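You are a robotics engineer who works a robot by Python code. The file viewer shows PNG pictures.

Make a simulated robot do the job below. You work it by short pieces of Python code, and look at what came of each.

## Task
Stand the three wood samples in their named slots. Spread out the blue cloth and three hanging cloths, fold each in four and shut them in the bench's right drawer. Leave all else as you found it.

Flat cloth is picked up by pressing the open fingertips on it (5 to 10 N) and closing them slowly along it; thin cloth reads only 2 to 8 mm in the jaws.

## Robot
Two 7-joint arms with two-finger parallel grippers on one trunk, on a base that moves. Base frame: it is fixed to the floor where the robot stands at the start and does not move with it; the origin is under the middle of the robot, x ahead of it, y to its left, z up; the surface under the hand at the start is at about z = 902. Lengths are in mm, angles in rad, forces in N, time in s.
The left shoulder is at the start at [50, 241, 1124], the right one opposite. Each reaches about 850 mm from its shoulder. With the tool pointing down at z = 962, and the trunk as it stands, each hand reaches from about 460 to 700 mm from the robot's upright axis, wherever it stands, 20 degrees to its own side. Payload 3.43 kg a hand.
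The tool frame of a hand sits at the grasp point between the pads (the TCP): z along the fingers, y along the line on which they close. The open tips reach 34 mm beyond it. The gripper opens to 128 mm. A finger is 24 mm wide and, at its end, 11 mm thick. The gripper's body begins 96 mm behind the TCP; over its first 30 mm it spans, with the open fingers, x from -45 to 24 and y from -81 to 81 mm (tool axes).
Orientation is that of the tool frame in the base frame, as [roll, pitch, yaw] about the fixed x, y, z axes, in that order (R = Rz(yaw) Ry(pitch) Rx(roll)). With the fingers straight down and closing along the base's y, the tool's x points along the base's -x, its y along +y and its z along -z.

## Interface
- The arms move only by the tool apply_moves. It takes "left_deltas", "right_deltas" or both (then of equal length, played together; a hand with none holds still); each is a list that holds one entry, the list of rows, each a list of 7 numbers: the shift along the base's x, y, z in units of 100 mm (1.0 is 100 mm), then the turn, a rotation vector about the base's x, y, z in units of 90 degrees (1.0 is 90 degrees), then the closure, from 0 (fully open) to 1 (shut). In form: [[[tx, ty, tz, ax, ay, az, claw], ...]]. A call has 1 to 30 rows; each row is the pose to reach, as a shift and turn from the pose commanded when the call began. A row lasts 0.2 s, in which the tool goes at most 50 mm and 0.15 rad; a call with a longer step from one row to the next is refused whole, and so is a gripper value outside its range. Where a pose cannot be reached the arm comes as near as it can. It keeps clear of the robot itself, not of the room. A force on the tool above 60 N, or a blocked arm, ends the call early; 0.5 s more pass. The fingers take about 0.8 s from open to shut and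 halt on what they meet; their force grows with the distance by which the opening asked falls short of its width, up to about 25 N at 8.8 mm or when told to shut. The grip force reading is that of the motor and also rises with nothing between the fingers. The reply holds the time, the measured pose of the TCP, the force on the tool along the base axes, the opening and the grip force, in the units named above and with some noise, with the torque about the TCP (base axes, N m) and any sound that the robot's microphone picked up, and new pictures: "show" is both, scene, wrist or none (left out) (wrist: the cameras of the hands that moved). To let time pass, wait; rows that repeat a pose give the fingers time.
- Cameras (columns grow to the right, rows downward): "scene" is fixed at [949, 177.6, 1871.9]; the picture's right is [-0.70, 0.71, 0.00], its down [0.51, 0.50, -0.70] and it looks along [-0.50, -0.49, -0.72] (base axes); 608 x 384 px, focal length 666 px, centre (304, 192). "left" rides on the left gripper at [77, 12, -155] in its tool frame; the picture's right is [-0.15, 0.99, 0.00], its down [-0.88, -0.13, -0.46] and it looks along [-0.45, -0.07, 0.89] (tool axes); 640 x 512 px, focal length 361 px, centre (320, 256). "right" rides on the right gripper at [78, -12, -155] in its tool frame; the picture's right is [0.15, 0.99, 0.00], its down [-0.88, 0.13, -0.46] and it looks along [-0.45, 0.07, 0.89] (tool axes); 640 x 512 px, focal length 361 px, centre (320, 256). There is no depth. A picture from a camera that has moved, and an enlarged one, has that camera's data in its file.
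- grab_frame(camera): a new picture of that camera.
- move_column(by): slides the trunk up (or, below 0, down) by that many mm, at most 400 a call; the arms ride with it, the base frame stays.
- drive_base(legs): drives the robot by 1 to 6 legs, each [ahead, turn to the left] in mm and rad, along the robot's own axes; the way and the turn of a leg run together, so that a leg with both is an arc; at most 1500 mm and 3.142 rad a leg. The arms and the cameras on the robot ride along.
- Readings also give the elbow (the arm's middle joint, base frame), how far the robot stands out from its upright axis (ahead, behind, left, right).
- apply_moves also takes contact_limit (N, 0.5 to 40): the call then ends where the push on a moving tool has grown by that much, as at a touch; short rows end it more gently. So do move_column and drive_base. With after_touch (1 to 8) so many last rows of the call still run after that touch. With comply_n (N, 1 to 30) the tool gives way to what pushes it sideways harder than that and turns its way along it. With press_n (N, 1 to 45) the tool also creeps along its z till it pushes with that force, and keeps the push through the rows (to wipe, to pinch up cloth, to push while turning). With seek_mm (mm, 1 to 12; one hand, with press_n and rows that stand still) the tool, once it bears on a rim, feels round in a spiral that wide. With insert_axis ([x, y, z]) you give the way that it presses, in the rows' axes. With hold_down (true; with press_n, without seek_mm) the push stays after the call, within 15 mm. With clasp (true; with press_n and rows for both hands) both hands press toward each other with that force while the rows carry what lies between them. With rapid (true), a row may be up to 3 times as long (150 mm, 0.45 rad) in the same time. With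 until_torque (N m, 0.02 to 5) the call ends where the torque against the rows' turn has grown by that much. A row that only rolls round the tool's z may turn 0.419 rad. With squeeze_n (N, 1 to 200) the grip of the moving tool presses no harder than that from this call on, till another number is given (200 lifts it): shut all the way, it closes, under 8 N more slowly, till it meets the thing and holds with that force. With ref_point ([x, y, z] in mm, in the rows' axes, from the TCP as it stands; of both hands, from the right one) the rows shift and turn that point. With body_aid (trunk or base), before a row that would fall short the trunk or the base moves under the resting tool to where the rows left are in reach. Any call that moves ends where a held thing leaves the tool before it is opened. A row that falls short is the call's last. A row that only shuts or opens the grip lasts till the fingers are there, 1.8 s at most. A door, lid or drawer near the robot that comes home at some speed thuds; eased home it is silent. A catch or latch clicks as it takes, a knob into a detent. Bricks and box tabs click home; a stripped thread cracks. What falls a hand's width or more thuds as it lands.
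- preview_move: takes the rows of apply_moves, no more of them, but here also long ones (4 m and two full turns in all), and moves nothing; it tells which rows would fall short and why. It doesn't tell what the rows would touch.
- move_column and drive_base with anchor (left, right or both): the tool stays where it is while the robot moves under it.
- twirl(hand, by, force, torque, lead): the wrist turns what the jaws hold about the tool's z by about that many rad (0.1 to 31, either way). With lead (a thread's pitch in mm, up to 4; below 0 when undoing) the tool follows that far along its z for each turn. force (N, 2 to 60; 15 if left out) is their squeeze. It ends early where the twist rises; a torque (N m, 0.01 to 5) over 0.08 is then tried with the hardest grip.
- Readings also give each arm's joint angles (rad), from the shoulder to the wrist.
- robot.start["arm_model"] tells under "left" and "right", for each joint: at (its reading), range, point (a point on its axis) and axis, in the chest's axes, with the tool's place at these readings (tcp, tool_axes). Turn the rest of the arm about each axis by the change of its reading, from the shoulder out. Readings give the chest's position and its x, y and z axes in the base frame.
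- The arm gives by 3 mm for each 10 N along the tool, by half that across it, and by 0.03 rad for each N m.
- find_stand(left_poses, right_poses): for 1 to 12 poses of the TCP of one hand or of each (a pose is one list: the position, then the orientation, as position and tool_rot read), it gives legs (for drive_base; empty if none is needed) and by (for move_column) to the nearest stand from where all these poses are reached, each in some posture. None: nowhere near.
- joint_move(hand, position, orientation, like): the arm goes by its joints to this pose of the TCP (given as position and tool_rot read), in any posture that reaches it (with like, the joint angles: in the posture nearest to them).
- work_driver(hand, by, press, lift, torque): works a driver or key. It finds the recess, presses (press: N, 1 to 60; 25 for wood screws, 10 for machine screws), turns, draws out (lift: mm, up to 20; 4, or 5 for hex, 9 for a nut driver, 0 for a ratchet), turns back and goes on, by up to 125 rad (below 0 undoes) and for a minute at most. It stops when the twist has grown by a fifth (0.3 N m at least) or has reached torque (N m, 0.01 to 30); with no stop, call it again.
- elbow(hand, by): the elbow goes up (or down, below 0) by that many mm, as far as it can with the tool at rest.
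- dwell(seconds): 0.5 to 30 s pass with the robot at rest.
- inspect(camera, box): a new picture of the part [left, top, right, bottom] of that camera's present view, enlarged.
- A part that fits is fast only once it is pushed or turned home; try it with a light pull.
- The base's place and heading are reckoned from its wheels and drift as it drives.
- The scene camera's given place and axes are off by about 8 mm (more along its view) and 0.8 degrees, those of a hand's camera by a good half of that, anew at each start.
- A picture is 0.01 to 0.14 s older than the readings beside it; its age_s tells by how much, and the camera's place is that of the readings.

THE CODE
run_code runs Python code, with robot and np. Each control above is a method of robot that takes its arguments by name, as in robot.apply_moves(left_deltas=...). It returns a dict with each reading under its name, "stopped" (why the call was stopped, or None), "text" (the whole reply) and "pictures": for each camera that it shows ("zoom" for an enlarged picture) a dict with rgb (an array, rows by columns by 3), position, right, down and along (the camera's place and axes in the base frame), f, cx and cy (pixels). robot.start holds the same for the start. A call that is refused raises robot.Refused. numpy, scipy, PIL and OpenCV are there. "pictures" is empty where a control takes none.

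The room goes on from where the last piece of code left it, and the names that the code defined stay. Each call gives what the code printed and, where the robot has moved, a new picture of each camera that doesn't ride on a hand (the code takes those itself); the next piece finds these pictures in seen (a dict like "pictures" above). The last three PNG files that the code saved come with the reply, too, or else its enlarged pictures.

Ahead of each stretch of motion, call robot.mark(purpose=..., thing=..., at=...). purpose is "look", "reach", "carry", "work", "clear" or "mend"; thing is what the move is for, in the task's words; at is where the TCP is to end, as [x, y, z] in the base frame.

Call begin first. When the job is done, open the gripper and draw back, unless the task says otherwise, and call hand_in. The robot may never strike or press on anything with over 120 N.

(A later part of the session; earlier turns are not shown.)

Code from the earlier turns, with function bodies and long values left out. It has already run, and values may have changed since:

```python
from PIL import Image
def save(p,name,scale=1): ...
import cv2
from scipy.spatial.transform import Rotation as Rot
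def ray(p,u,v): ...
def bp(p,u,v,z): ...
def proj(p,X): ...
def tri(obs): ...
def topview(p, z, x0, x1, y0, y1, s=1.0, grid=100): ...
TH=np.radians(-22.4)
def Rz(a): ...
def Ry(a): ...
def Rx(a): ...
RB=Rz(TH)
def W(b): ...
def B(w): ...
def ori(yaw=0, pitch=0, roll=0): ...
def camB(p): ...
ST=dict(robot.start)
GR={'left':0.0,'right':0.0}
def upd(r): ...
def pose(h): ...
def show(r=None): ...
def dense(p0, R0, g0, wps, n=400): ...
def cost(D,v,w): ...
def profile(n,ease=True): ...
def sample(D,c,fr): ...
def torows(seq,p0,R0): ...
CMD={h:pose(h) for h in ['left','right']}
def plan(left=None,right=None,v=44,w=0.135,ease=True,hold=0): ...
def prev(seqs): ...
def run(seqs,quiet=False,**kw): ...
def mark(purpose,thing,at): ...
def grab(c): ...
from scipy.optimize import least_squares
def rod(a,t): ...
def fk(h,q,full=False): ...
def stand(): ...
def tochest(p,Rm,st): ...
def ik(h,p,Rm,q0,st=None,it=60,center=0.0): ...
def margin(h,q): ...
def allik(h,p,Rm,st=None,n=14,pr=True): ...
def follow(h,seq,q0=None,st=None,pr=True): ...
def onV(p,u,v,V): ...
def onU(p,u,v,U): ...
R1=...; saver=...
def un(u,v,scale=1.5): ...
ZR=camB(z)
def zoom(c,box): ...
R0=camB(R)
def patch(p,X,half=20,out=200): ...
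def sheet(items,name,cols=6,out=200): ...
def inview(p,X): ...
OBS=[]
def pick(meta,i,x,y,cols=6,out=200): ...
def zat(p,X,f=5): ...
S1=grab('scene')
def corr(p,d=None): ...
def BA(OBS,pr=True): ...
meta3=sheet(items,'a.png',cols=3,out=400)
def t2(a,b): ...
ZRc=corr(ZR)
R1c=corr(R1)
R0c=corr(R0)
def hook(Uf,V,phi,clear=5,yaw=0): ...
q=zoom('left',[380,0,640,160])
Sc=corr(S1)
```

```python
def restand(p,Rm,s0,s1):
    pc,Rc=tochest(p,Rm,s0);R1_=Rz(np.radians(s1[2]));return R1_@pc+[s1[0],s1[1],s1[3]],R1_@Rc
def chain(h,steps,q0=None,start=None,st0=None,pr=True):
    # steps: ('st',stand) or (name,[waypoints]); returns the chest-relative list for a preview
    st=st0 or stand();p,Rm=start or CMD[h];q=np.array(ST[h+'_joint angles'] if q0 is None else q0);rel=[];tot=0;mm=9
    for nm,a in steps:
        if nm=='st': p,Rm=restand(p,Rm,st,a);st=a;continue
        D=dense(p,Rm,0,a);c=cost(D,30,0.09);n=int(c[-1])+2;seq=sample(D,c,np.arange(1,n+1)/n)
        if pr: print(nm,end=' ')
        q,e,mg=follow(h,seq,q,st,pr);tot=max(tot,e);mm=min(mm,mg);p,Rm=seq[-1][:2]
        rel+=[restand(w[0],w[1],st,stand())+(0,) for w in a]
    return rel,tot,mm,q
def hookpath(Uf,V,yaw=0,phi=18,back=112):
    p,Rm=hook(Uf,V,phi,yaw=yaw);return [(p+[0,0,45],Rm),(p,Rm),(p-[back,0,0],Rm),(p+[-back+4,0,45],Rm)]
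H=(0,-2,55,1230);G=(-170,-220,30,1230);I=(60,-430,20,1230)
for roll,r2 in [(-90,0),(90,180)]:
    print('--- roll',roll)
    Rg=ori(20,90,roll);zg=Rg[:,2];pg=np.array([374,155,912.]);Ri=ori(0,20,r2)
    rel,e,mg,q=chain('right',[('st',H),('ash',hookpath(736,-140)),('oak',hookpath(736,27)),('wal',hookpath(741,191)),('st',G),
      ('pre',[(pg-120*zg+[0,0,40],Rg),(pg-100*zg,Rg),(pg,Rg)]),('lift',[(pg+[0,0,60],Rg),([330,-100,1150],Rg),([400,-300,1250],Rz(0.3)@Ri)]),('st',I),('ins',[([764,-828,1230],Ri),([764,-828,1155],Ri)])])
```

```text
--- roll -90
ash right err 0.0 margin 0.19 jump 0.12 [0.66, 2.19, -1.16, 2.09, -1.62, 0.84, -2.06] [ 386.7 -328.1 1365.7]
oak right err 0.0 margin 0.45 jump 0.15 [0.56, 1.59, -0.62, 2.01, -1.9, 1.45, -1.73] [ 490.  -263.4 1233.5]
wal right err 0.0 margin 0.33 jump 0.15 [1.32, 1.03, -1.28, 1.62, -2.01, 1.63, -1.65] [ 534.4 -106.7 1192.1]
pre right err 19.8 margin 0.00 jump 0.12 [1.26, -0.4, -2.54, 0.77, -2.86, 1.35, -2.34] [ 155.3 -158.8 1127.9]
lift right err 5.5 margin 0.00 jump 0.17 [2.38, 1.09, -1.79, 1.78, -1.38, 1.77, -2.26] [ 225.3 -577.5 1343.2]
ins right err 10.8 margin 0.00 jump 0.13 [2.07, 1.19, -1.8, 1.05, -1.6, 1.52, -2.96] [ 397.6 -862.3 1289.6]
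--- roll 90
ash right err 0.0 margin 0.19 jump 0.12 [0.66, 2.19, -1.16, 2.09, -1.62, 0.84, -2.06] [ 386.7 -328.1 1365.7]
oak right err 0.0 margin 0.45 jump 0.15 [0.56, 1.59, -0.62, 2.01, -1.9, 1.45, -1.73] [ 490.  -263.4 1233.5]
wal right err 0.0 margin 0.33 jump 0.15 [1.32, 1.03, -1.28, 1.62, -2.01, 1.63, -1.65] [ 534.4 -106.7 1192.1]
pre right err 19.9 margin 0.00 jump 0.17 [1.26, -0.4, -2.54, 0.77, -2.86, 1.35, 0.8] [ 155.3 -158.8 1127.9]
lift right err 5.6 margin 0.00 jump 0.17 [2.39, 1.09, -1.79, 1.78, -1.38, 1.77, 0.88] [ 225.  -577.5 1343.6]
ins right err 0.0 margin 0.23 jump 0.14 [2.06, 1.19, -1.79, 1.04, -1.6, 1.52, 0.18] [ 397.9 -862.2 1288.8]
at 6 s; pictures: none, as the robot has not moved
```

```python
RB0=RB.copy();TH0=TH;OFF=np.zeros(3)
def Bp(w): return RB.T@np.asarray(w,float)+OFF
def Wp(b): return RB@(np.asarray(b,float)-OFF)
def pose(h): return Bp(ST[h+'_position']),RB.T@Rot.from_euler('xyz',ST[h+'_tool_rot']).as_matrix()
def stand():
    x,y,a=ST['robot x, y, heading'];b=Bp([x,y,0]);return (b[0],b[1],np.degrees(a-TH),ST['chest position'][2])
def mark(purpose,thing,at): robot.mark(purpose=purpose,thing=thing,at=[float(x) for x in Wp(at)])
def cam(p,c):
    q=dict(p);q['cam']=c
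    if c=='scene':
        for k in ['position','right','down','along']: q[k]=RB0.T@np.array(p[k])
    else:
        q['position']=Bp(p['position'])
        for k in ['right','down','along']: q[k]=B(p[k])
    return corr(q)
def grab(c): return cam(robot.grab_frame(camera=c)['pictures'][c],c)
def zoom(c,box): return cam(robot.inspect(camera=c,box=[int(b) for b in box])['pictures']['zoom'],c)
def show(r=None):
    if r is not None and r.get('stopped'): print('STOPPED:',r['stopped'])
    for h in ['left','right']:
        p,Rm=pose(h)
        print(h,'p',p,'z',np.round(Rm[:,2],3).tolist(),'y',np.round(Rm[:,1],3).tolist(),'F',B(ST[h+'_contact_force']),'w',ST[h+'_grip_width'],'gf',ST[h+'_grip_force'],'\n    q',np.round(ST[h+'_joint angles'],2).tolist(),'elb',Bp(ST[h+'_elbow']))
    print('stand',np.array(stand()),'out',ST['stands out'],'t',ST['t'])
    if r is not None:
        for l in r['text'].split('\n'):
            if not any(l.startswith(s) for s in ['t:','left_','right_','trunk travel','robot x','stands out','chest ']) and 'joints allow' not in l: print('  >',l)
def sync():
    for h in CMD: CMD[h]=pose(h)
def drive(legs,**kw):
    r=upd(robot.drive_base(legs=[[float(a),float(np.radians(t))] for a,t in legs],**kw));sync();show(r);return r
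def column(by,**kw):
    r=upd(robot.move_column(by=float(by),**kw));sync();show(r);return r
def after(st,legs):
    x,y,a,z=st
    for d,t in legs:
        m=np.radians(a+t/2);k=np.sinc(np.radians(t)/2/np.pi);x+=d*k*np.cos(m);y+=d*k*np.sin(m);a+=t
    return (x,y,a,z)
def fix(dx,dy,dth,about=(0,0)):
    # true = Rz(dth)*(reckoned-about)+about+(dx,dy)
    global RB,TH,OFF
    c=np.array([*about,0.]);Q=Rz(np.radians(dth))
    OFF=Q@(OFF-c)+c+[dx,dy,0];TH-=np.radians(dth);RB=Rz(TH)
    for h in CMD: CMD[h]=(Q@(CMD[h][0]-c)+c+[dx,dy,0],Q@CMD[h][1])
H=after(stand(),[(110,-22.5)]);print(H)
chain('right',[('st',H),('ash',hookpath(736,-140))]);chain('left',[('st',H),('wal',hookpath(741,191)),('oak',hookpath(736,27))])
mark('reach','wood samples',restand(*CMD['left'],stand(),H)[0])
r=drive([(110,-22.5)])
L2=grab('left');R2=grab('right');saver(L2,'a.png');saver(R2,'b.png')
```

```text
(np.float64(107.08605354674104), np.float64(18.919791510880366), np.float64(-0.04270422048691813), 1124.0)
ash right err 66.0 margin 0.00 jump 0.22 [-0.99, 2.57, 1.08, 1.73, -1.39, 1.2, -2.08] [ 386.7 -376.5 1265.1]
wal left err 0.0 margin 0.25 jump 0.16 [1.9, 0.68, -1.72, 1.72, -1.58, 1.43, -2.09] [ 399.3  438.2 1202.7]
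oak left err 0.0 margin 0.40 jump 0.18 [1.88, 0.21, -1.69, 1.48, -1.56, 1.45, -1.87] [ 450.8  305.1 1215.2]
left p [ 503.    63.1 1219.5] z [0.318, -0.131, -0.939] y [0.381, 0.925, -0.0] F [-2.  -1.2  1.8] w 127.8 gf 0.0 
    q [2.25, 0.39, -1.33, 1.62, -1.18, 1.79, -2.17] elb [ 382.9  362.2 1312. ]
right p [ 294.3 -575.7 1149.6] z [-0.115, -0.86, -0.497] y [0.991, -0.132, -0.001] F [ 2.5 -3.2  0.6] w 127.8 gf 0.0 
    q [0.7, 2.38, -0.46, 2.37, -1.85, 1.84, -1.21] elb [  30.6 -441.7 1302. ]
stand [ 109.9   18.6   -0.  1124. ] out [440.0, 280.0, 400.0, 640.0] t 7.5
at 8 s; pictures: scene, a.png, b.png
```

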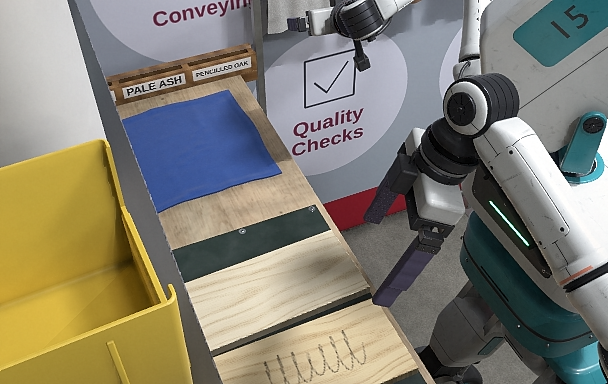

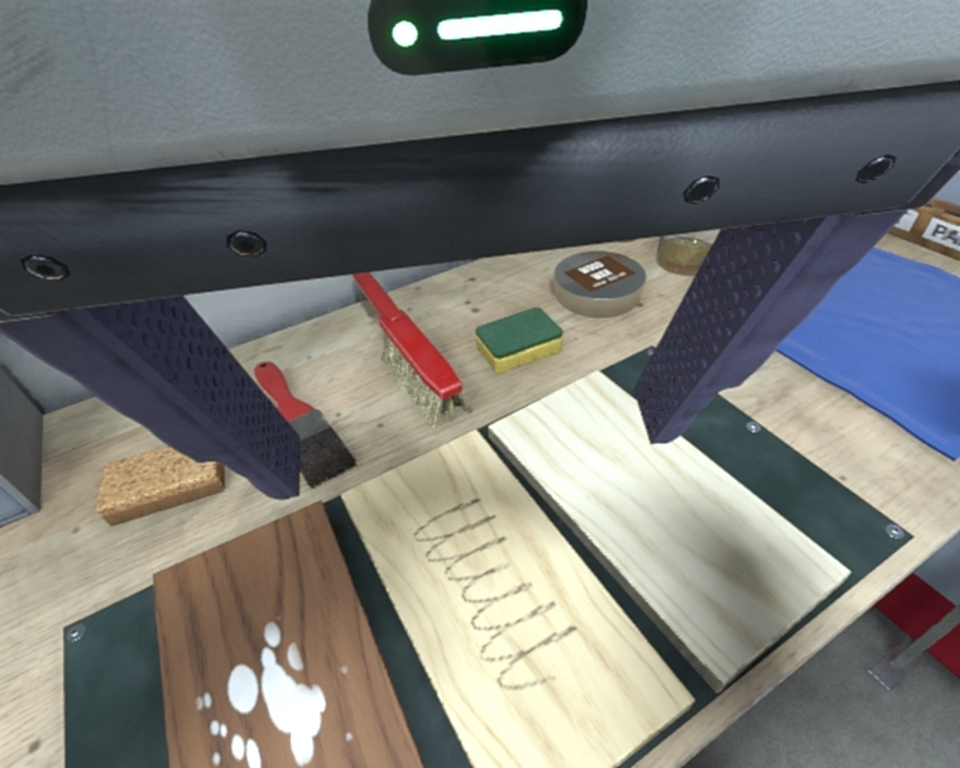

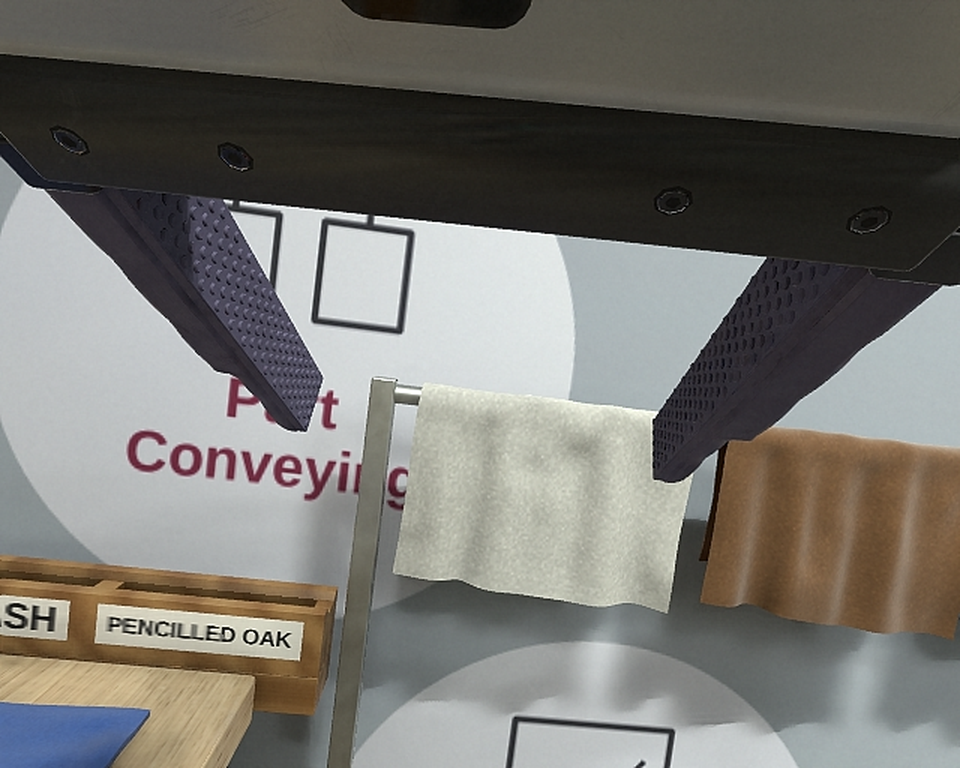

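```python
def planeview(p,c,e1,e2,h1,h2,s=2.0):
    a=np.arange(-h1,h1+1e-6,1/s);b=np.arange(-h2,h2+1e-6,1/s)
    X=np.array(c,float)+b[:,None,None]*np.array(e2,float)+a[None,:,None]*np.array(e1,float)
    uv=proj(p,X).astype(np.float32);uv[(X-p['position'])@p['along']<=0]=-50
    return cv2.remap(p['rgb'],uv[...,0],uv[...,1],cv2.INTER_CUBIC)
def gray(im): return cv2.GaussianBlur(cv2.cvtColor(im,cv2.COLOR_RGB2GRAY).astype(np.float32),(0,0),1.0)
LM={}
def addlm(n,p,c,e1,e2,h1,h2): LM[n]=dict(c=np.array(c,float),e1=np.array(e1,float),e2=np.array(e2,float),h=(h1,h2),T=gray(planeview(p,c,e1,e2,h1,h2)))
for n,p,u,v in OBS:
    if n.startswith('scr') and (n not in LM):
        q=corr(p);c=bp(q,u,v,906.4);c[2]=904.8;print(n,c);addlm(n,q,c,[0,-1,0],[-1,0,0],19,19)
for n,U in [('labO1',425),('labO2',500),('labA1',595),('labA2',670),('labW1',765),('labW2',840)]:
    addlm(n,ZRc,[U,-803.2,929],[-1,0,0],[0,0,-1],42,19)
def zfor(p,X,rad):
    u,v=proj(p,X);H_,W_=p['rgb'].shape[:2];d=np.linalg.norm(np.array(X)-p['position']);f=np.clip(H_/(2.2*rad*p['f']/d),1,5)
    if f<1.3: return p
    return zat(p,X,f)
def locate(ps,srch=25,apply=True,minsc=0.72,names=None):
    ob=[]
    for p in ps:
        for n,m in LM.items():
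            if names and not any(n.startswith(k) for k in names): continue
            if not inview(p,m['c']) or proj(p,m['c'])[1]>365: continue
            nrm=np.cross(m['e1'],m['e2']);d=m['c']-p['position']
            if abs(d@nrm)/np.linalg.norm(d)<0.2: continue
            q=zfor(p,m['c'],max(m['h'])+srch)
            I_=gray(planeview(q,m['c'],m['e1'],m['e2'],m['h'][0]+srch,m['h'][1]+srch))
            cc=cv2.matchTemplate(I_,m['T'],cv2.TM_CCOEFF_NORMED);_,sc,_,(x,y)=cv2.minMaxLoc(cc)
            if sc<minsc or x in(0,cc.shape[1]-1) or y in(0,cc.shape[0]-1): continue
            sx=0.5*(cc[y,x-1]-cc[y,x+1])/(cc[y,x-1]-2*cc[y,x]+cc[y,x+1]);sy=0.5*(cc[y-1,x]-cc[y+1,x])/(cc[y-1,x]-2*cc[y,x]+cc[y+1,x])
            Xs=m['c']+m['e1']*((x+sx)/2-srch)+m['e2']*((y+sy)/2-srch);ob.append((n,q,proj(q,Xs),m['c'],sc))
    if not ob: print('no landmarks');return
    st=stand();c=np.array([st[0],st[1],0])
    def res(x):
        r=[]
        for n,q,uv,X,sc in ob:
            Xr=Rz(-np.radians(x[2]))@(X-c-[x[0],x[1],0])+c;r+=list((proj(q,Xr)-uv)*np.linalg.norm(Xr-q['position'])/q['f'])
        return np.array(r+[x[0]/15,x[1]/15,x[2]/1.0])
    s=least_squares(res,np.zeros(3),loss='soft_l1');r=res(s.x)
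    print('drift',np.round(s.x,2).tolist(),[(o[0],o[1]['cam'][0],round(o[4],2),np.round(r[2*i:2*i+2],1).tolist()) for i,o in enumerate(ob)])
    if apply: fix(*s.x,about=c[:2])
    return s.x
locate([L2,R2])
L2=grab('left');R2=grab('right')
Image.fromarray(topview(L2,920.5,400,950,-480,300,1.5,grid=50)).save('a.png')
Image.fromarray(planeview(R2,[150,-825,1030],[-1,0,0],[0,0,-1],300,150)).save('b.png')
```

```text
scrFR [ 443.9 -304.4  904.8]
scrMR [ 591.5 -304.6  904.8]
scrBR [ 739.7 -304.8  904.8]
scrFL [442.1 334.3 904.8]
scrML [589.8 334.8 904.8]
scrBL [737.1 335.  904.8]
drift [-0.09, 1.1, 0.01] [('scrFR', 'l', 0.99, [0.9, 1.6]), ('scrMR', 'l', 0.98, [-0.5, 1.0]), ('scrBL', 'l', 0.99, [0.6, -0.6]), ('labO1', 'r', 0.98, [-0.5, -0.1]), ('labO2', 'r', 0.97, [-0.5, -0.1])]
at 8 s; pictures: a.png, b.png
```

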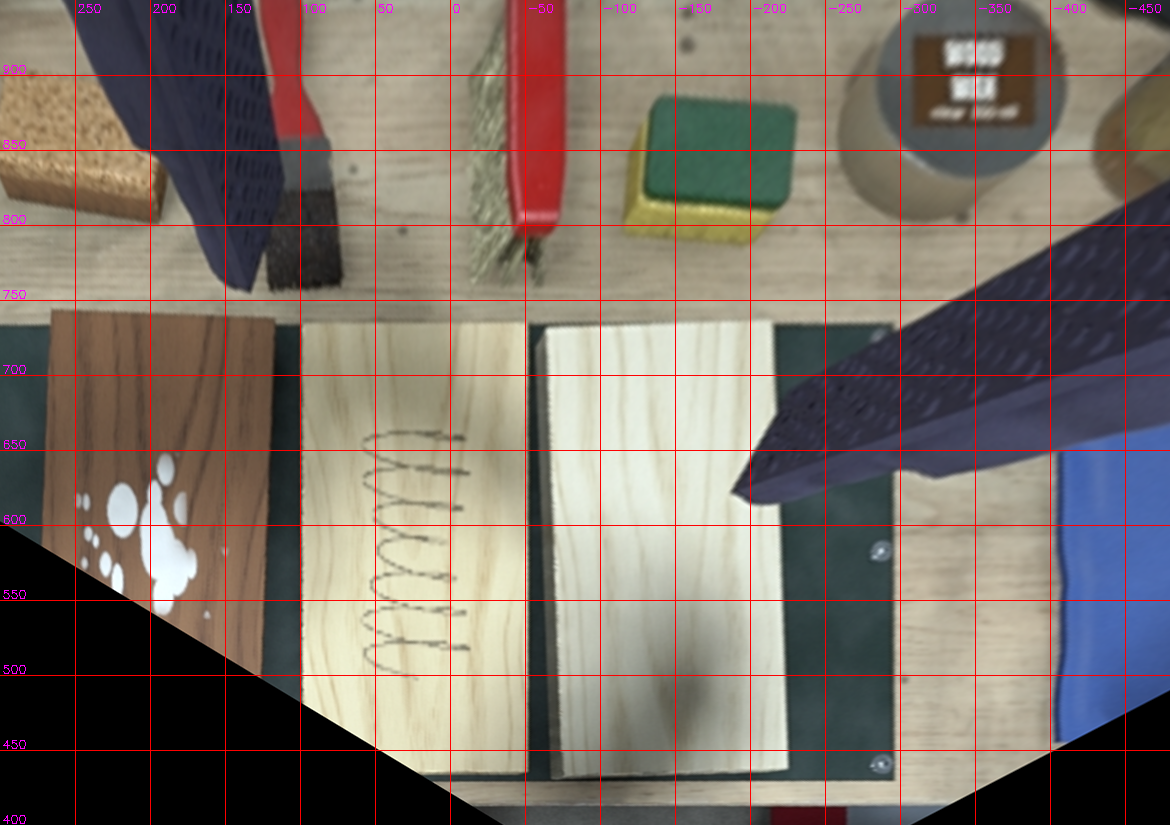

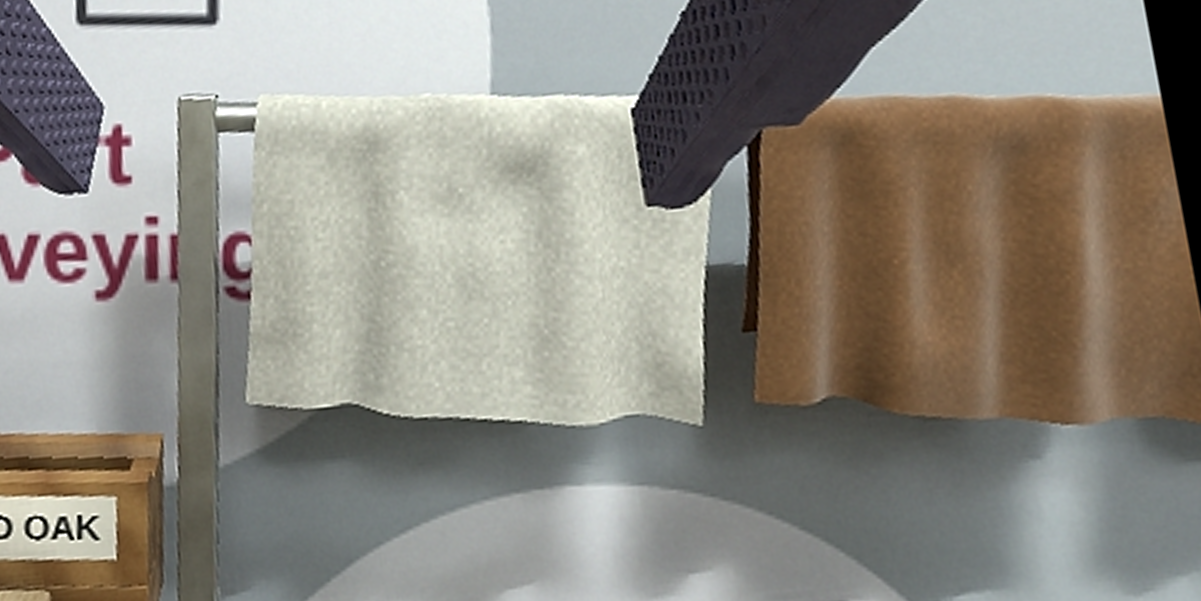

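```python
pw,Rh=hook(742,191,18,clear=6);pa,_=hook(736.5,-140,18,clear=6);print(pw,pa)
sq=plan(left=[([660,160,1060],ori(-6,18),0.4),(pw+[0,0,40],Rh,0.62)],right=[([500,-520,1100],ori(-55,45),0.2),([660,-280,1030],ori(-15,25),0.5),(pa+[0,0,40],Rh,0.62)])
for h in sq: follow(h,sq[h])
r=prev(sq)
if 'every row' in r['text']:
    mark('reach','walnut and pale ash samples',pa+[0,0,40]);run(sq)
    L3=grab('left');R3=grab('right');saver(L3,'a.png');saver(R3,'b.png')
```

```text
[753. 191. 944.] [ 747.5 -140.   944. ]
left err 0.0 margin 0.26 jump 0.08 [1.83, 0.43, -1.75, 1.16, -1.53, 1.36, -2.41] [ 440.8  372.6 1195.1]
right err 60.3 margin 0.00 jump 0.31 [-1.15, 2.57, 1.18, 1.44, -1.44, 1.17, -2.31] [ 409.7 -374.7 1227. ]
18 rows: right hand would fall short: row 16, 17, 18 (row 16: joint 1, 2 at its end (1 is at the shoulder); short by 5.0 mm and 0.0 rad; another posture of the arm reaches the last pose; with body_aid the robot looks for a place from which the rows are in reach)
at 8 s; pictures: scene
```

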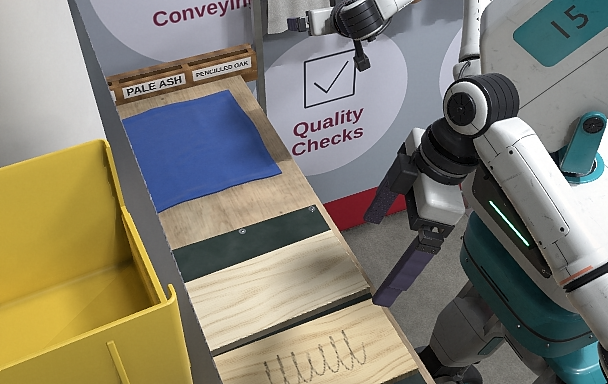

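```python
def jpath(h,q1,q0=None,st=None,n=9,pr=True):
    st=st or stand();q0=np.array(ST[h+'_joint angles'] if q0 is None else q0);Rc=Rz(np.radians(st[2]));c=np.array([st[0],st[1],st[3]]);out=[]
    for t in np.linspace(0,1,n):
        p,Rt,pts,_=fk(h,q0+(np.array(q1)-q0)*t,True);out.append((Rc@p+c,Rc@Rt))
        if pr: print('  tcp',Rc@p+c,'z',np.round((Rc@Rt)[:,2],2).tolist(),'wrist',Rc@pts[5]+c,'elbow',Rc@pts[3]+c)
    return out
def jmove(h,p,Rm,like):
    r=upd(robot.joint_move(hand=h,position=[float(x) for x in Wp(p)],orientation=[float(x) for x in Rot.from_matrix(RB@Rm).as_euler('xyz')],like=[float(x) for x in like]))
    CMD[h]=(np.array(p,float),Rm) if not r['stopped'] else pose(h);show(r);return r
tgt=pa+[0,0,55]
sols=allik('right',tgt,Rh)
q1,e,el=ik('right',tgt,Rh,[1.7,0.5,-1.6,1.3,-1.55,1.4,-2.3]);print(q1.round(2).tolist(),e,el);_=jpath('right',q1)
```

```text
[1.83, 0.42, -1.69, 1.17, -1.56, 1.42, -2.39] margin 0.59 elbow [ 442.4 -328.9 1195.8]
    [1.75, 0.42, -1.55, 1.17, 1.47, -1.49, 0.75] margin 0.52 elbow [ 446.1 -330.  1176.8]
    [1.22, -0.4, 0.36, 1.17, 2.57, 1.96, 2.99] margin 0.00 elbow [ 436.8 -106.7 1042.5]
    [1.19, -0.31, 0.2, 1.17, -0.39, -2.01, -0.06] margin 0.00 elbow [ 442.5 -130.6 1032.4]
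[1.79, 0.42, -1.62, 1.17, -1.62, 1.45, -2.39] 0.0006721748306827192 [ 444.3 -329.7 1186.1]
  tcp [ 296.9 -576.7 1150.1] z [-0.12, -0.86, -0.5] wrist [ 324.2 -373.4 1266.9] elbow [  33.7 -442.4 1302.2]
  tcp [ 342.3 -585.1 1080.5] z [-0.03, -0.68, -0.73] wrist [ 348.9 -424.6 1253.3] elbow [  55.7 -489.9 1240.6]
  tcp [ 405.5 -567.5 1018.3] z [0.07, -0.47, -0.88] wrist [ 389.8 -457.3 1226.5] elbow [  99.  -520.2 1183.3]
  tcp [ 478.7 -524.9  971.5] z [0.14, -0.26, -0.96] wrist [ 446.1 -463.5 1197. ] elbow [ 159.3 -531.8 1138.3]
  tcp [ 552.9 -461.4  943.8] z [0.18, -0.09, -0.98] wrist [ 511.  -440.  1175.1] elbow [ 229.5 -523.9 1111. ]
  tcp [ 620.1 -384.   935.5] z [0.19, 0.02, -0.98] wrist [ 574.4 -388.8 1167. ] elbow [ 301.1 -497.4 1104.4]
  tcp [ 675.1 -300.3  943.8] z [0.21, 0.07, -0.98] wrist [ 626.7 -316.4 1174.2] elbow [ 365.5 -454.2 1117.6]
  tcp [ 717.1 -217.5  965.6] z [0.24, 0.06, -0.97] wrist [ 661.  -230.8 1194.5] elbow [ 415.1 -397.  1146.9]
  tcp [ 747.5 -140.   999. ] z [0.31, 0.0, -0.95] wrist [ 674.5 -140.  1223.5] elbow [ 444.3 -329.7 1186.1]
at 8 s; pictures: none, as the robot has not moved
```

```python
cands={'A':[([420,-590,1060],ori(-75,35),0.2),([570,-470,1020],ori(-30,15),0.4),([690,-280,1000],ori(-5,15),0.55),(pa+[0,0,40],Rh,0.62)],
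'B':[([480,-620,1080],ori(-60,40),0.2),([640,-480,1030],ori(-25,22),0.4),(pa+[0,0,40],Rh,0.62)],
'C':[([380,-560,1050],ori(-70,25),0.2),([520,-440,1010],ori(-25,10),0.4),([660,-270,1000],ori(0,12),0.55),(pa+[0,0,40],Rh,0.62)]}
for k,wp in cands.items():
    print(k);sq=plan(right=wp);follow('right',sq['right']);prev(sq);prev(plan(right=wp+[(pa+[-60,120,40],Rh)]))
```

```text
A
right err 60.3 margin 0.00 jump 0.23 [-1.15, 2.57, 1.18, 1.44, -1.44, 1.17, -2.31] [ 409.7 -374.7 1227. ]
21 rows: right hand would fall short: row 19, 20, 21 (row 19: joint 1, 2 at its end (1 is at the shoulder); short by 20.0 mm and 0.017 rad; another posture of the arm reaches the last pose; with body_aid the robot looks for a place from which the rows are in reach)
24 rows: right hand would fall short: row 19, 20, 21, 22, 23, 24 (row 19: joint 1, 2 at its end (1 is at the shoulder); short by 31.0 mm and 0.017 rad; another posture of the arm reaches the last pose; with body_aid the robot looks for a place from which the rows are in reach)
B
right err 60.3 margin 0.00 jump 0.29 [-1.15, 2.57, 1.18, 1.44, -1.44, 1.17, -2.31] [ 409.7 -374.7 1227. ]
21 rows: right hand would fall short: row 19, 20, 21 (row 19: joint 1, 2 at its end (1 is at the shoulder); short by 31.0 mm and 0.035 rad; another posture of the arm reaches the last pose; with body_aid the robot looks for a place from which the rows are in reach)
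24 rows: right hand would fall short: row 19, 20, 21, 22, 23, 24 (row 19: joint 1, 2 at its end (1 is at the shoulder); short by 40.0 mm and 0.052 rad; another posture of the arm reaches the last pose; with body_aid the robot looks for a place from which the rows are in reach)
C
right err 60.3 margin 0.00 jump 0.40 [-1.15, 2.57, 1.18, 1.44, -1.44, 1.17, -2.31] [ 409.7 -374.7 1227. ]
22 rows: every row is in reach
25 rows: every row is in reach
at 8 s; pictures: scene
```

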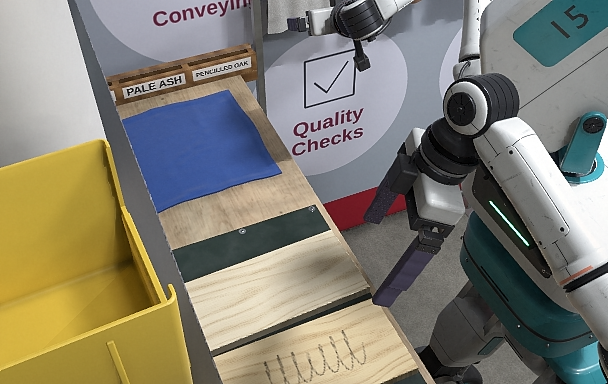

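```python
sq=plan(left=[([660,160,1060],ori(-6,18),0.4),(pw+[0,0,40],Rh,0.62)],right=cands['C'])
r=prev(sq)
if 'every row' in r['text']:
    mark('reach','walnut and pale ash samples',pa+[0,0,40]);run(sq)
    L3=grab('left');R3=grab('right');saver(L3,'a.png');saver(R3,'b.png')
    Image.fromarray(np.hstack([topview(L3,920.5,650,820,90,290,3,grid=20),topview(R3,920.5,650,820,-240,-40,3,grid=20)])).save('c.png')
```

```text
22 rows: every row is in reach
left p [753.3 190.8 984.1] z [0.307, 0.002, -0.952] y [-0.002, 1.0, 0.002] F [-1.5 -1.7 -0.1] w 50.0 gf 0.1 
    q [1.77, 0.42, -1.65, 1.14, -1.61, 1.42, -2.42] elb [ 442.1  371.6 1182. ]
right p [ 747.9 -139.6  984.3] z [0.309, -0.003, -0.951] y [0.001, 1.0, -0.003] F [ 0.1 -1.4 -1.6] w 47.9 gf 0.1 
    q [1.55, 0.39, -1.23, 1.17, -1.94, 1.64, -2.43] elb [ 450.5 -320.4 1124. ]
stand [ 110.2   19.7    0.  1124.7] out [670.0, 280.0, 420.0, 410.0] t 12.6
at 13 s; pictures: scene, a.png, b.png, c.png
```

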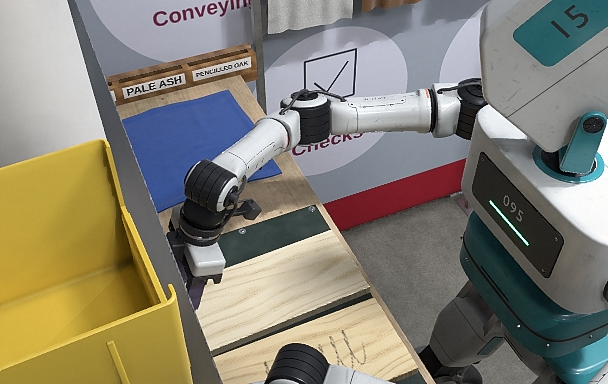

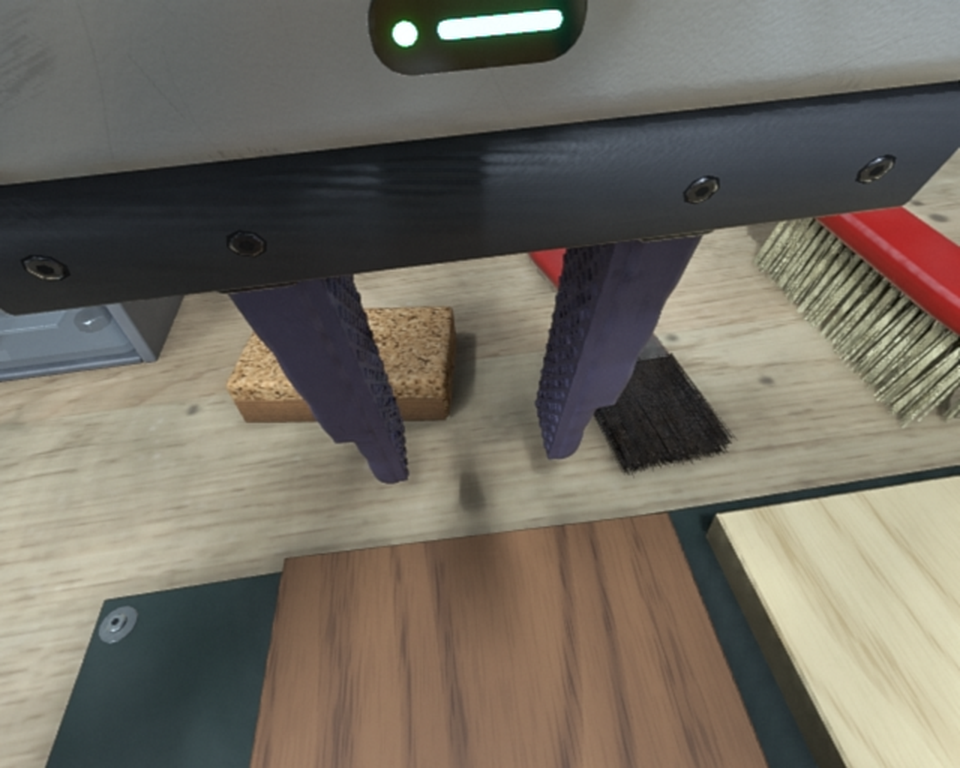

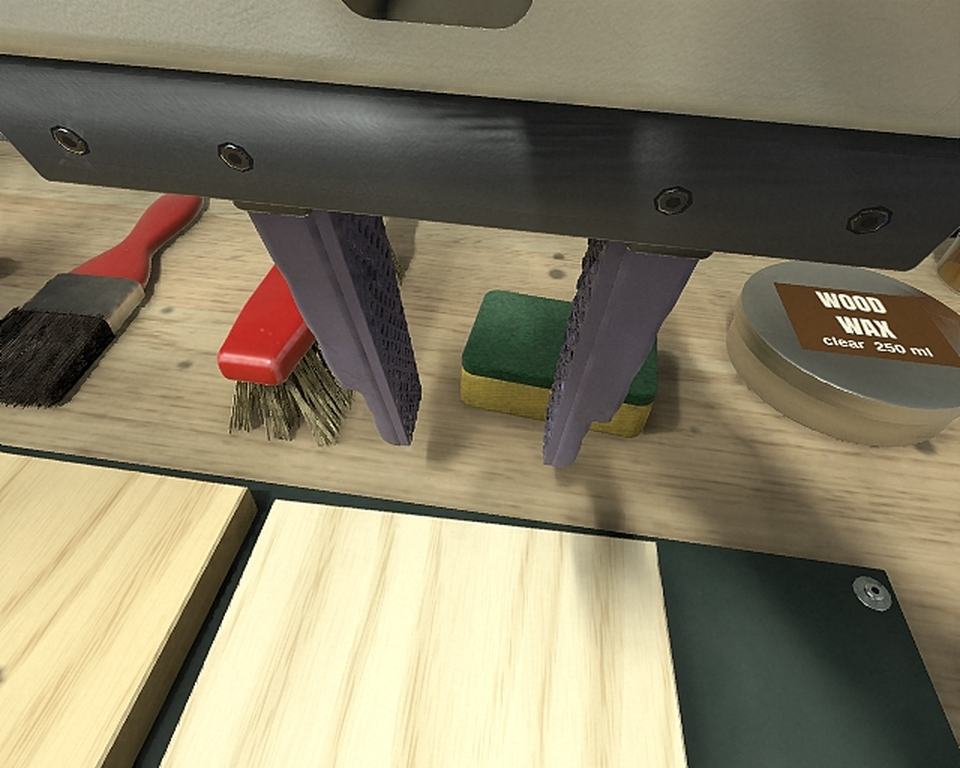

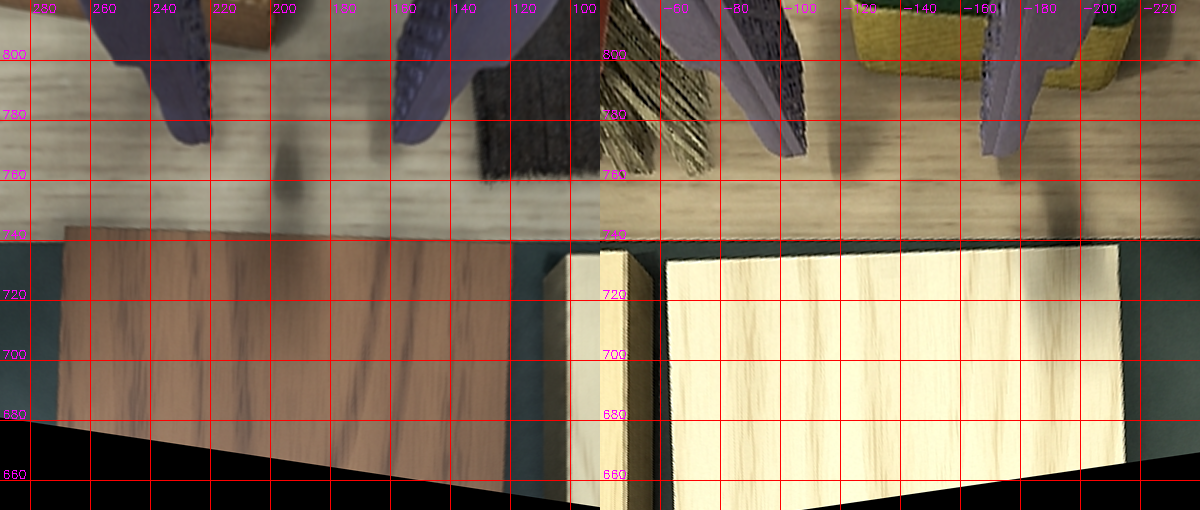

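```python
def cat(*ss):
    return {h:sum([s[h] for s in ss],[]) for h in ss[0]}
def plan2(segs,**kw):
    # several segments, each eased: segs=[(dict(left=..,right=..),opts)]
    keep=dict(CMD),dict(GR);out=[]
    hs=set().union(*[set(s[0]) for s in segs])
    for wps,o in segs:
        s=plan(**wps,**{**kw,**o});n=len(next(iter(s.values())))
        for h in hs:
            if h not in s: s[h]=[(CMD[h][0],CMD[h][1],GR[h])]*n
            CMD[h]=s[h][-1][:2];GR[h]=s[h][-1][2]
        out.append(s)
    CMD.update(keep[0]);GR.update(keep[1]);return cat(*out)
pw2=pw+[0,3,0];pa2=pa+[0,2,0]
sq=plan2([(dict(left=[(pw2,Rh)],right=[(pa2,Rh)]),dict(v=16)),(dict(left=[(pw2-[121,0,0],Rh)],right=[(pa2-[115.5,0,0],Rh)]),dict(v=20))])
mark('work','walnut and pale ash samples',pa2-[115.5,0,0]);r=run(sq)
L3=grab('left');R3=grab('right')
Image.fromarray(np.hstack([topview(L3,920.5,500,760,90,290,3,grid=20),topview(R3,920.5,500,760,-240,-40,3,grid=20)])).save('c.png')
```

```text
left p [634.2 194.2 945.5] z [0.316, 0.001, -0.949] y [-0.003, 1.0, -0.0] F [ 4.1 -2.2  3.4] w 50.0 gf 0.1 
    q [1.77, 0.71, -1.68, 1.8, -1.71, 1.41, -2.03] elb [ 401.1  449.9 1171. ]
right p [ 633.8 -137.8  945.1] z [0.314, -0.002, -0.95] y [0.002, 1.0, -0.002] F [ 6.  -0.8  1.1] w 47.9 gf 0.0 
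    q [1.42, 0.64, -1.23, 1.79, -1.93, 1.69, -2.08] elb [ 415.  -389.1 1092. ]
stand [ 110.2   19.7    0.  1124.8] out [550.0, 280.0, 490.0, 480.0] t 15.3
at 15 s; pictures: scene, c.png
```

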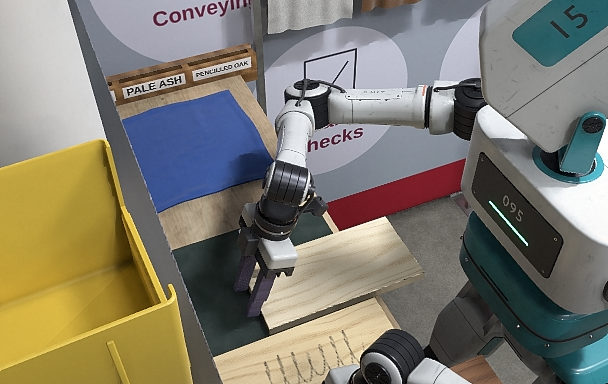

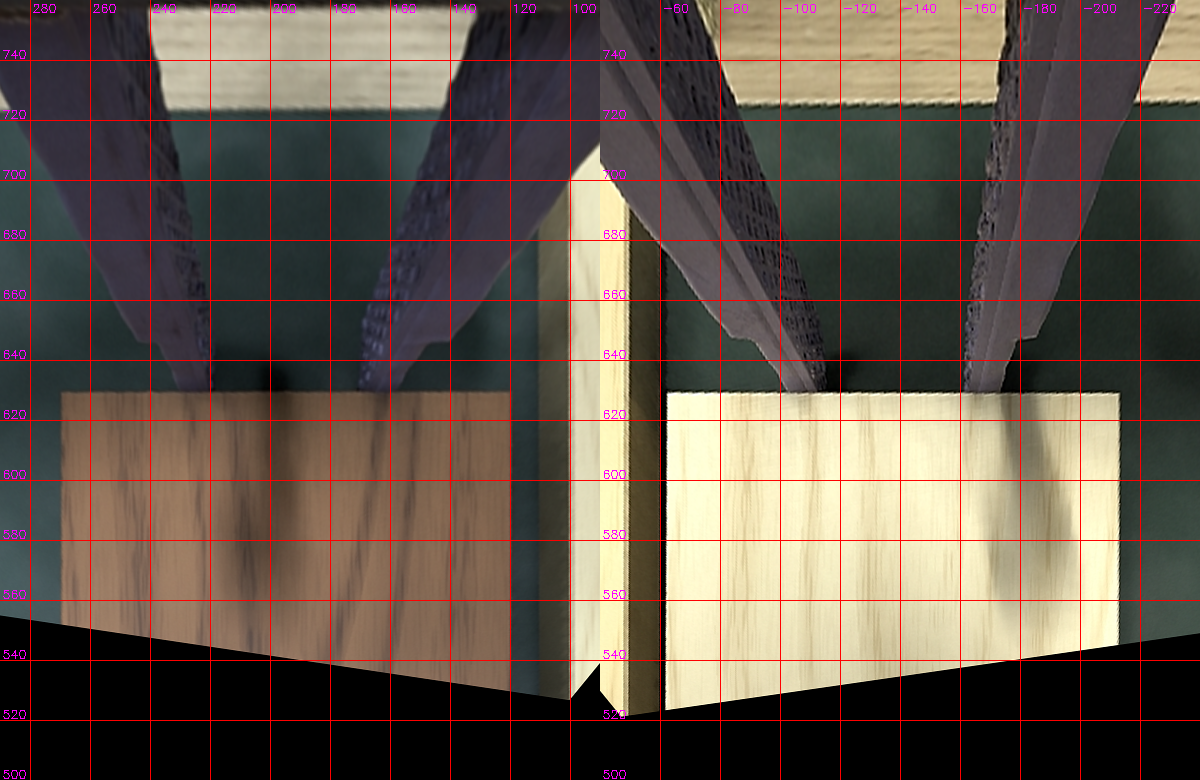

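```python
po,_=hook(736,27,18,clear=6)
pl=CMD['left'][0];pr_=CMD['right'][0]
sq=plan2([(dict(left=[(pl+[8,0,30],Rh,0.62),([700,110,1000],Rh,0.68),(po+[0,0,40],Rh,0.72)],right=[(pr_+[8,0,35],Rh,0.62),([630,-230,1060],ori(5,30),0.55)]),dict(v=36)),
          (dict(left=[(po,Rh)]),dict(v=16))])
r=prev(sq)
if 'every row' in r['text']:
    mark('reach','pencilled oak sample',po);r=run(sq)
    if not r['stopped']:
        mark('work','pencilled oak sample',po-[116,0,0]);r=run(plan(left=[(po-[116,0,0],Rh)],v=20))
    L3=grab('left')
    Image.fromarray(topview(L3,920.5,500,760,-100,150,3,grid=20)).save('c.png')
```

```text
11 rows: every row is in reach
left p [746.9  27.2 944.1] z [0.306, -0.001, -0.952] y [-0.001, 1.0, -0.002] F [-0.8 -1.7  2. ] w 36.0 gf 0.0 
    q [1.7, -0.0, -1.67, 0.87, -1.65, 1.38, -2.25] elb [ 465.   242.6 1163. ]
right p [ 630.4 -230.3 1060.8] z [0.495, 0.044, -0.868] y [-0.086, 0.996, 0.001] F [ 0.6 -2.2 -1.1] w 56.1 gf 0.1 
    q [1.53, 0.93, -1.04, 1.92, -1.83, 1.7, -2.34] elb [ 357.2 -456.2 1127. ]
stand [ 110.2   19.7    0.  1124.9] out [660.0, 280.0, 290.0, 550.0] t 18.0
left p [632.1  27.5 944.6] z [0.309, -0.001, -0.951] y [-0.003, 1.0, -0.002] F [1.9 0.4 1.9] w 36.0 gf 0.0 
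    q [1.76, 0.22, -1.68, 1.53, -1.68, 1.43, -1.81] elb [ 458.7  310.3 1182. ]
right p [ 630.1 -229.8 1060.4] z [0.495, 0.044, -0.868] y [-0.086, 0.996, 0.001] F [ 0.8 -2.4 -0.8] w 56.1 gf 0.1 
    q [1.53, 0.93, -1.04, 1.92, -1.83, 1.7, -2.33] elb [ 357.2 -456.2 1127. ]
stand [ 110.2   19.7    0.  1124.9] out [550.0, 280.0, 350.0, 550.0] t 19.8
at 20 s; pictures: scene, c.png
```

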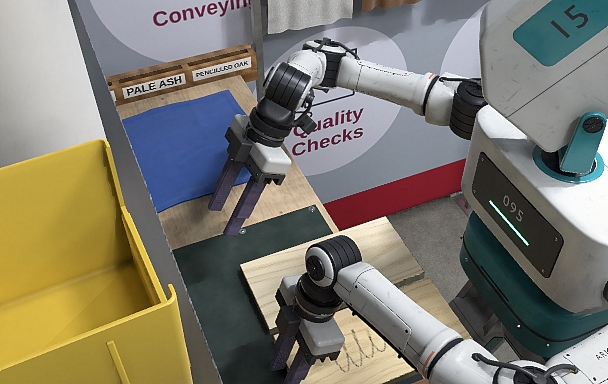

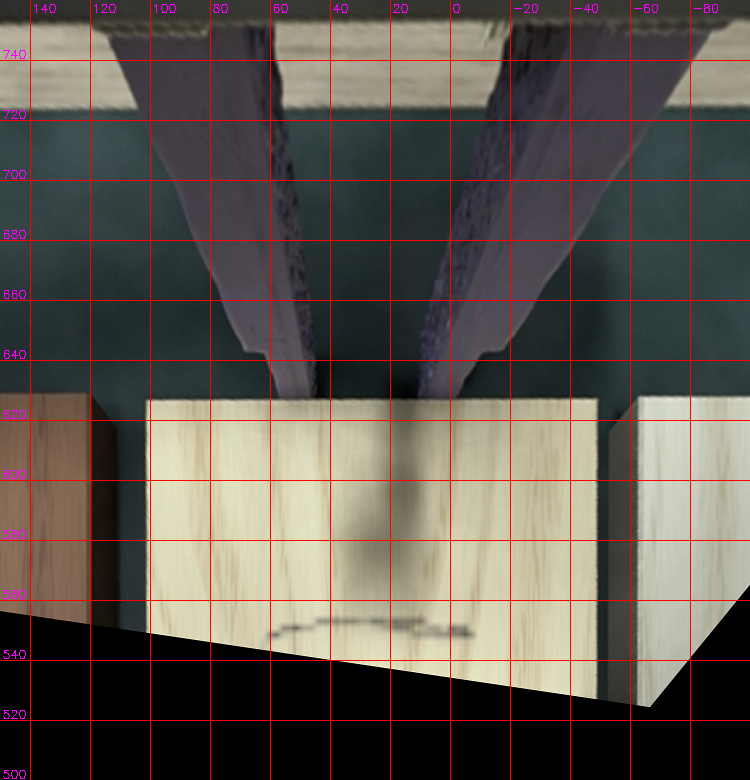

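```python
def solve_legs(st,goal,x0,fixed=None):
    x0=np.array(x0,float)
    def f(x):
        e=after(st,x.reshape(-1,2));return np.r_[(e[0]-goal[0]),(e[1]-goal[1]),(e[2]-goal[2])*10,((x.reshape(-1,2)-x0)*[0.01,0.03]*np.where(x0==0,300,1)).ravel()]
    s=least_squares(f,x0.ravel());return np.round(s.x.reshape(-1,2),1).tolist()
def boardgrip(Un,Vc,a,d=50,roll=-90):
    ar=np.radians(a);p=np.array([Un+d*np.cos(ar),Vc-150*np.tan(ar)+d*np.sin(ar),912.3]);return p,ori(a,90,roll)
Gw=(-146,-245,45,1124);Iw=(170,-350,0,1230)
legs=solve_legs(stand(),Gw,[(-110,35),(-150,35),(-130,-25)]);print(legs)
pg,Rg=boardgrip(329,195,22);zg=Rg[:,2];print(pg)
cur=restand(*CMD['right'],stand(),Gw);print(cur[0])
pre=pg-105*zg+[0,0,70]
sols=allik('right',pre,Rg,Gw)
Ri=ori(0,22,0);pi_=np.array([801.4-(195-pg[1]),-828.5,902+300-(pg[0]-329)]);print(pi_)
for s in sols[:2]:
    print(np.round(s[0],2).tolist());_=jpath('right',s[0],st=Gw,n=7)
    carry=restand(np.array([620,-640,1240.]),Ri,Iw,(Gw[0],Gw[1],Gw[2],1230))
    print('carry',carry[0])
    rel,e,mg,q=chain('right',[('grip',[(pg-100*zg,Rg),(pg,Rg)]),('lift',[(pg+[0,0,40],Rg),(carry[0]-[0,0,106],carry[1])]),('st',Iw),('ins',[(pi_+[0,0,70],Ri),(pi_,Ri)])],q0=s[0],start=(pre,Rg),st0=Gw)
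```

```text
[[-107.4, 36.6], [-151.2, 35.0], [-131.7, -26.6]]
[375.4 153.1 912.3]
[ 398.1  -54.1 1059.1]
    [0.48, -0.1, -0.94, 1.71, -1.16, -1.5, -0.49] margin 0.30 elbow [ 134.1 -238.   857.9]
    [0.38, -0.19, -0.84, 1.71, 1.87, 1.37, 2.6] margin 0.21 elbow [  96.1 -241.3  848.4]
    [1.93, -0.27, -2.38, 1.71, -2.38, 1.86, -2.18] margin 0.14 elbow [ 192.5 -113.7 1213.1]
[ 759.5 -828.5 1155.6]
[0.48, -0.1, -0.94, 1.71, -1.16, -1.5, -0.49]
  tcp [ 401.9  -53.6 1059.5] z [0.32, 0.38, -0.87] wrist [ 326.8 -143.8 1264.3] elbow [ 369.3 -407.2 1125.6]
  tcp [ 280.8   84.4 1046.2] z [-0.11, 0.73, -0.67] wrist [ 307.3  -88.2 1205. ] elbow [ 366.9 -356.5 1083.2]
  tcp [ 171.7  161.7 1092. ] z [-0.44, 0.87, -0.22] wrist [ 274.5  -44.3 1144. ] elbow [ 348.9 -313.2 1031.9]
  tcp [ 137.7  192.  1160.1] z [-0.39, 0.87, 0.31] wrist [ 230.   -12.5 1086.9] elbow [ 314.7 -279.5  977.7]
  tcp [ 185.   193.8 1184.3] z [0.04, 0.79, 0.62] wrist [ 176.7    8.3 1038.6] elbow [ 265.6 -256.3  926.9]
  tcp [ 257.7  170.8 1119.2] z [0.59, 0.64, 0.49] wrist [ 118.2   20.  1003. ] elbow [ 204.  -243.   885.4]
  tcp [278.  113.8 982.3] z [0.93, 0.37, 0.0] wrist [ 59.2  25.3 982.3] elbow [ 134.1 -238.   857.9]
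carry [ 377.3 -131.9 1240. ]
grip right err 0.0 margin 0.32 jump 0.07 [0.6, -0.03, -0.87, 1.35, -1.08, -1.28, -0.19] [ 174.1 -233.2  875.2]
lift right err 135.8 margin 0.00 jump 0.50 [1.95, -0.4, 1.26, 1.55, -1.58, -2.01, -1.15] [ 177.3 -116.2 1238.3]
ins right err 90.7 margin 0.00 jump 0.13 [1.86, -0.11, 1.54, 1.18, -1.48, -1.55, -1.06] [ 517.  -576.1 1320. ]
[0.38, -0.19, -0.84, 1.71, 1.87, 1.37, 2.6]
  tcp [ 401.9  -53.6 1059.5] z [0.32, 0.38, -0.87] wrist [ 326.8 -143.8 1264.3] elbow [ 369.3 -407.2 1125.6]
  tcp [194.3 -41.9 999.9] z [-0.47, 0.19, -0.86] wrist [ 305.3  -86.1 1203.4] elbow [ 366.  -352.9 1078.8]
  tcp [  50.4  -91.  1071.5] z [-0.93, -0.21, -0.29] wrist [ 270.5  -41.6 1141.1] elbow [ 344.2 -307.6 1021.9]
  tcp [  50.6 -122.4 1197.1] z [-0.74, -0.47, 0.48] wrist [ 224.5  -10.3 1083.7] elbow [ 303.4 -274.   962.9]
  tcp [ 167.7  -85.3 1252.3] z [-0.01, -0.4, 0.92] wrist [ 170.9    9.5 1036.1] elbow [ 245.5 -252.9  909.8]
  tcp [ 283.8   10.7 1165.7] z [0.72, -0.04, 0.69] wrist [ 114.2   20.3 1001.9] elbow [ 174.5 -243.   869.9]
  tcp [278.  113.8 982.3] z [0.93, 0.37, -0.0] wrist [ 59.2  25.4 982.3] elbow [  96.1 -241.3  848.4]
carry [ 377.3 -131.9 1240. ]
grip right err 0.0 margin 0.13 jump 0.07 [0.46, -0.17, -0.63, 1.35, 1.85, 1.09, 2.87] [ 120.8 -229.1  859.4]
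lift right err 135.7 margin 0.00 jump 0.50 [1.95, -0.4, 1.26, 1.55, 1.57, 2.01, 1.99] [ 177.3 -116.2 1238.3]
ins right err 90.6 margin 0.00 jump 0.14 [1.89, -0.11, 1.59, 1.18, 1.61, 1.52, 2.08] [ 514.3 -576.2 1328.3]
at 20 s; pictures: none, as the robot has not moved
```

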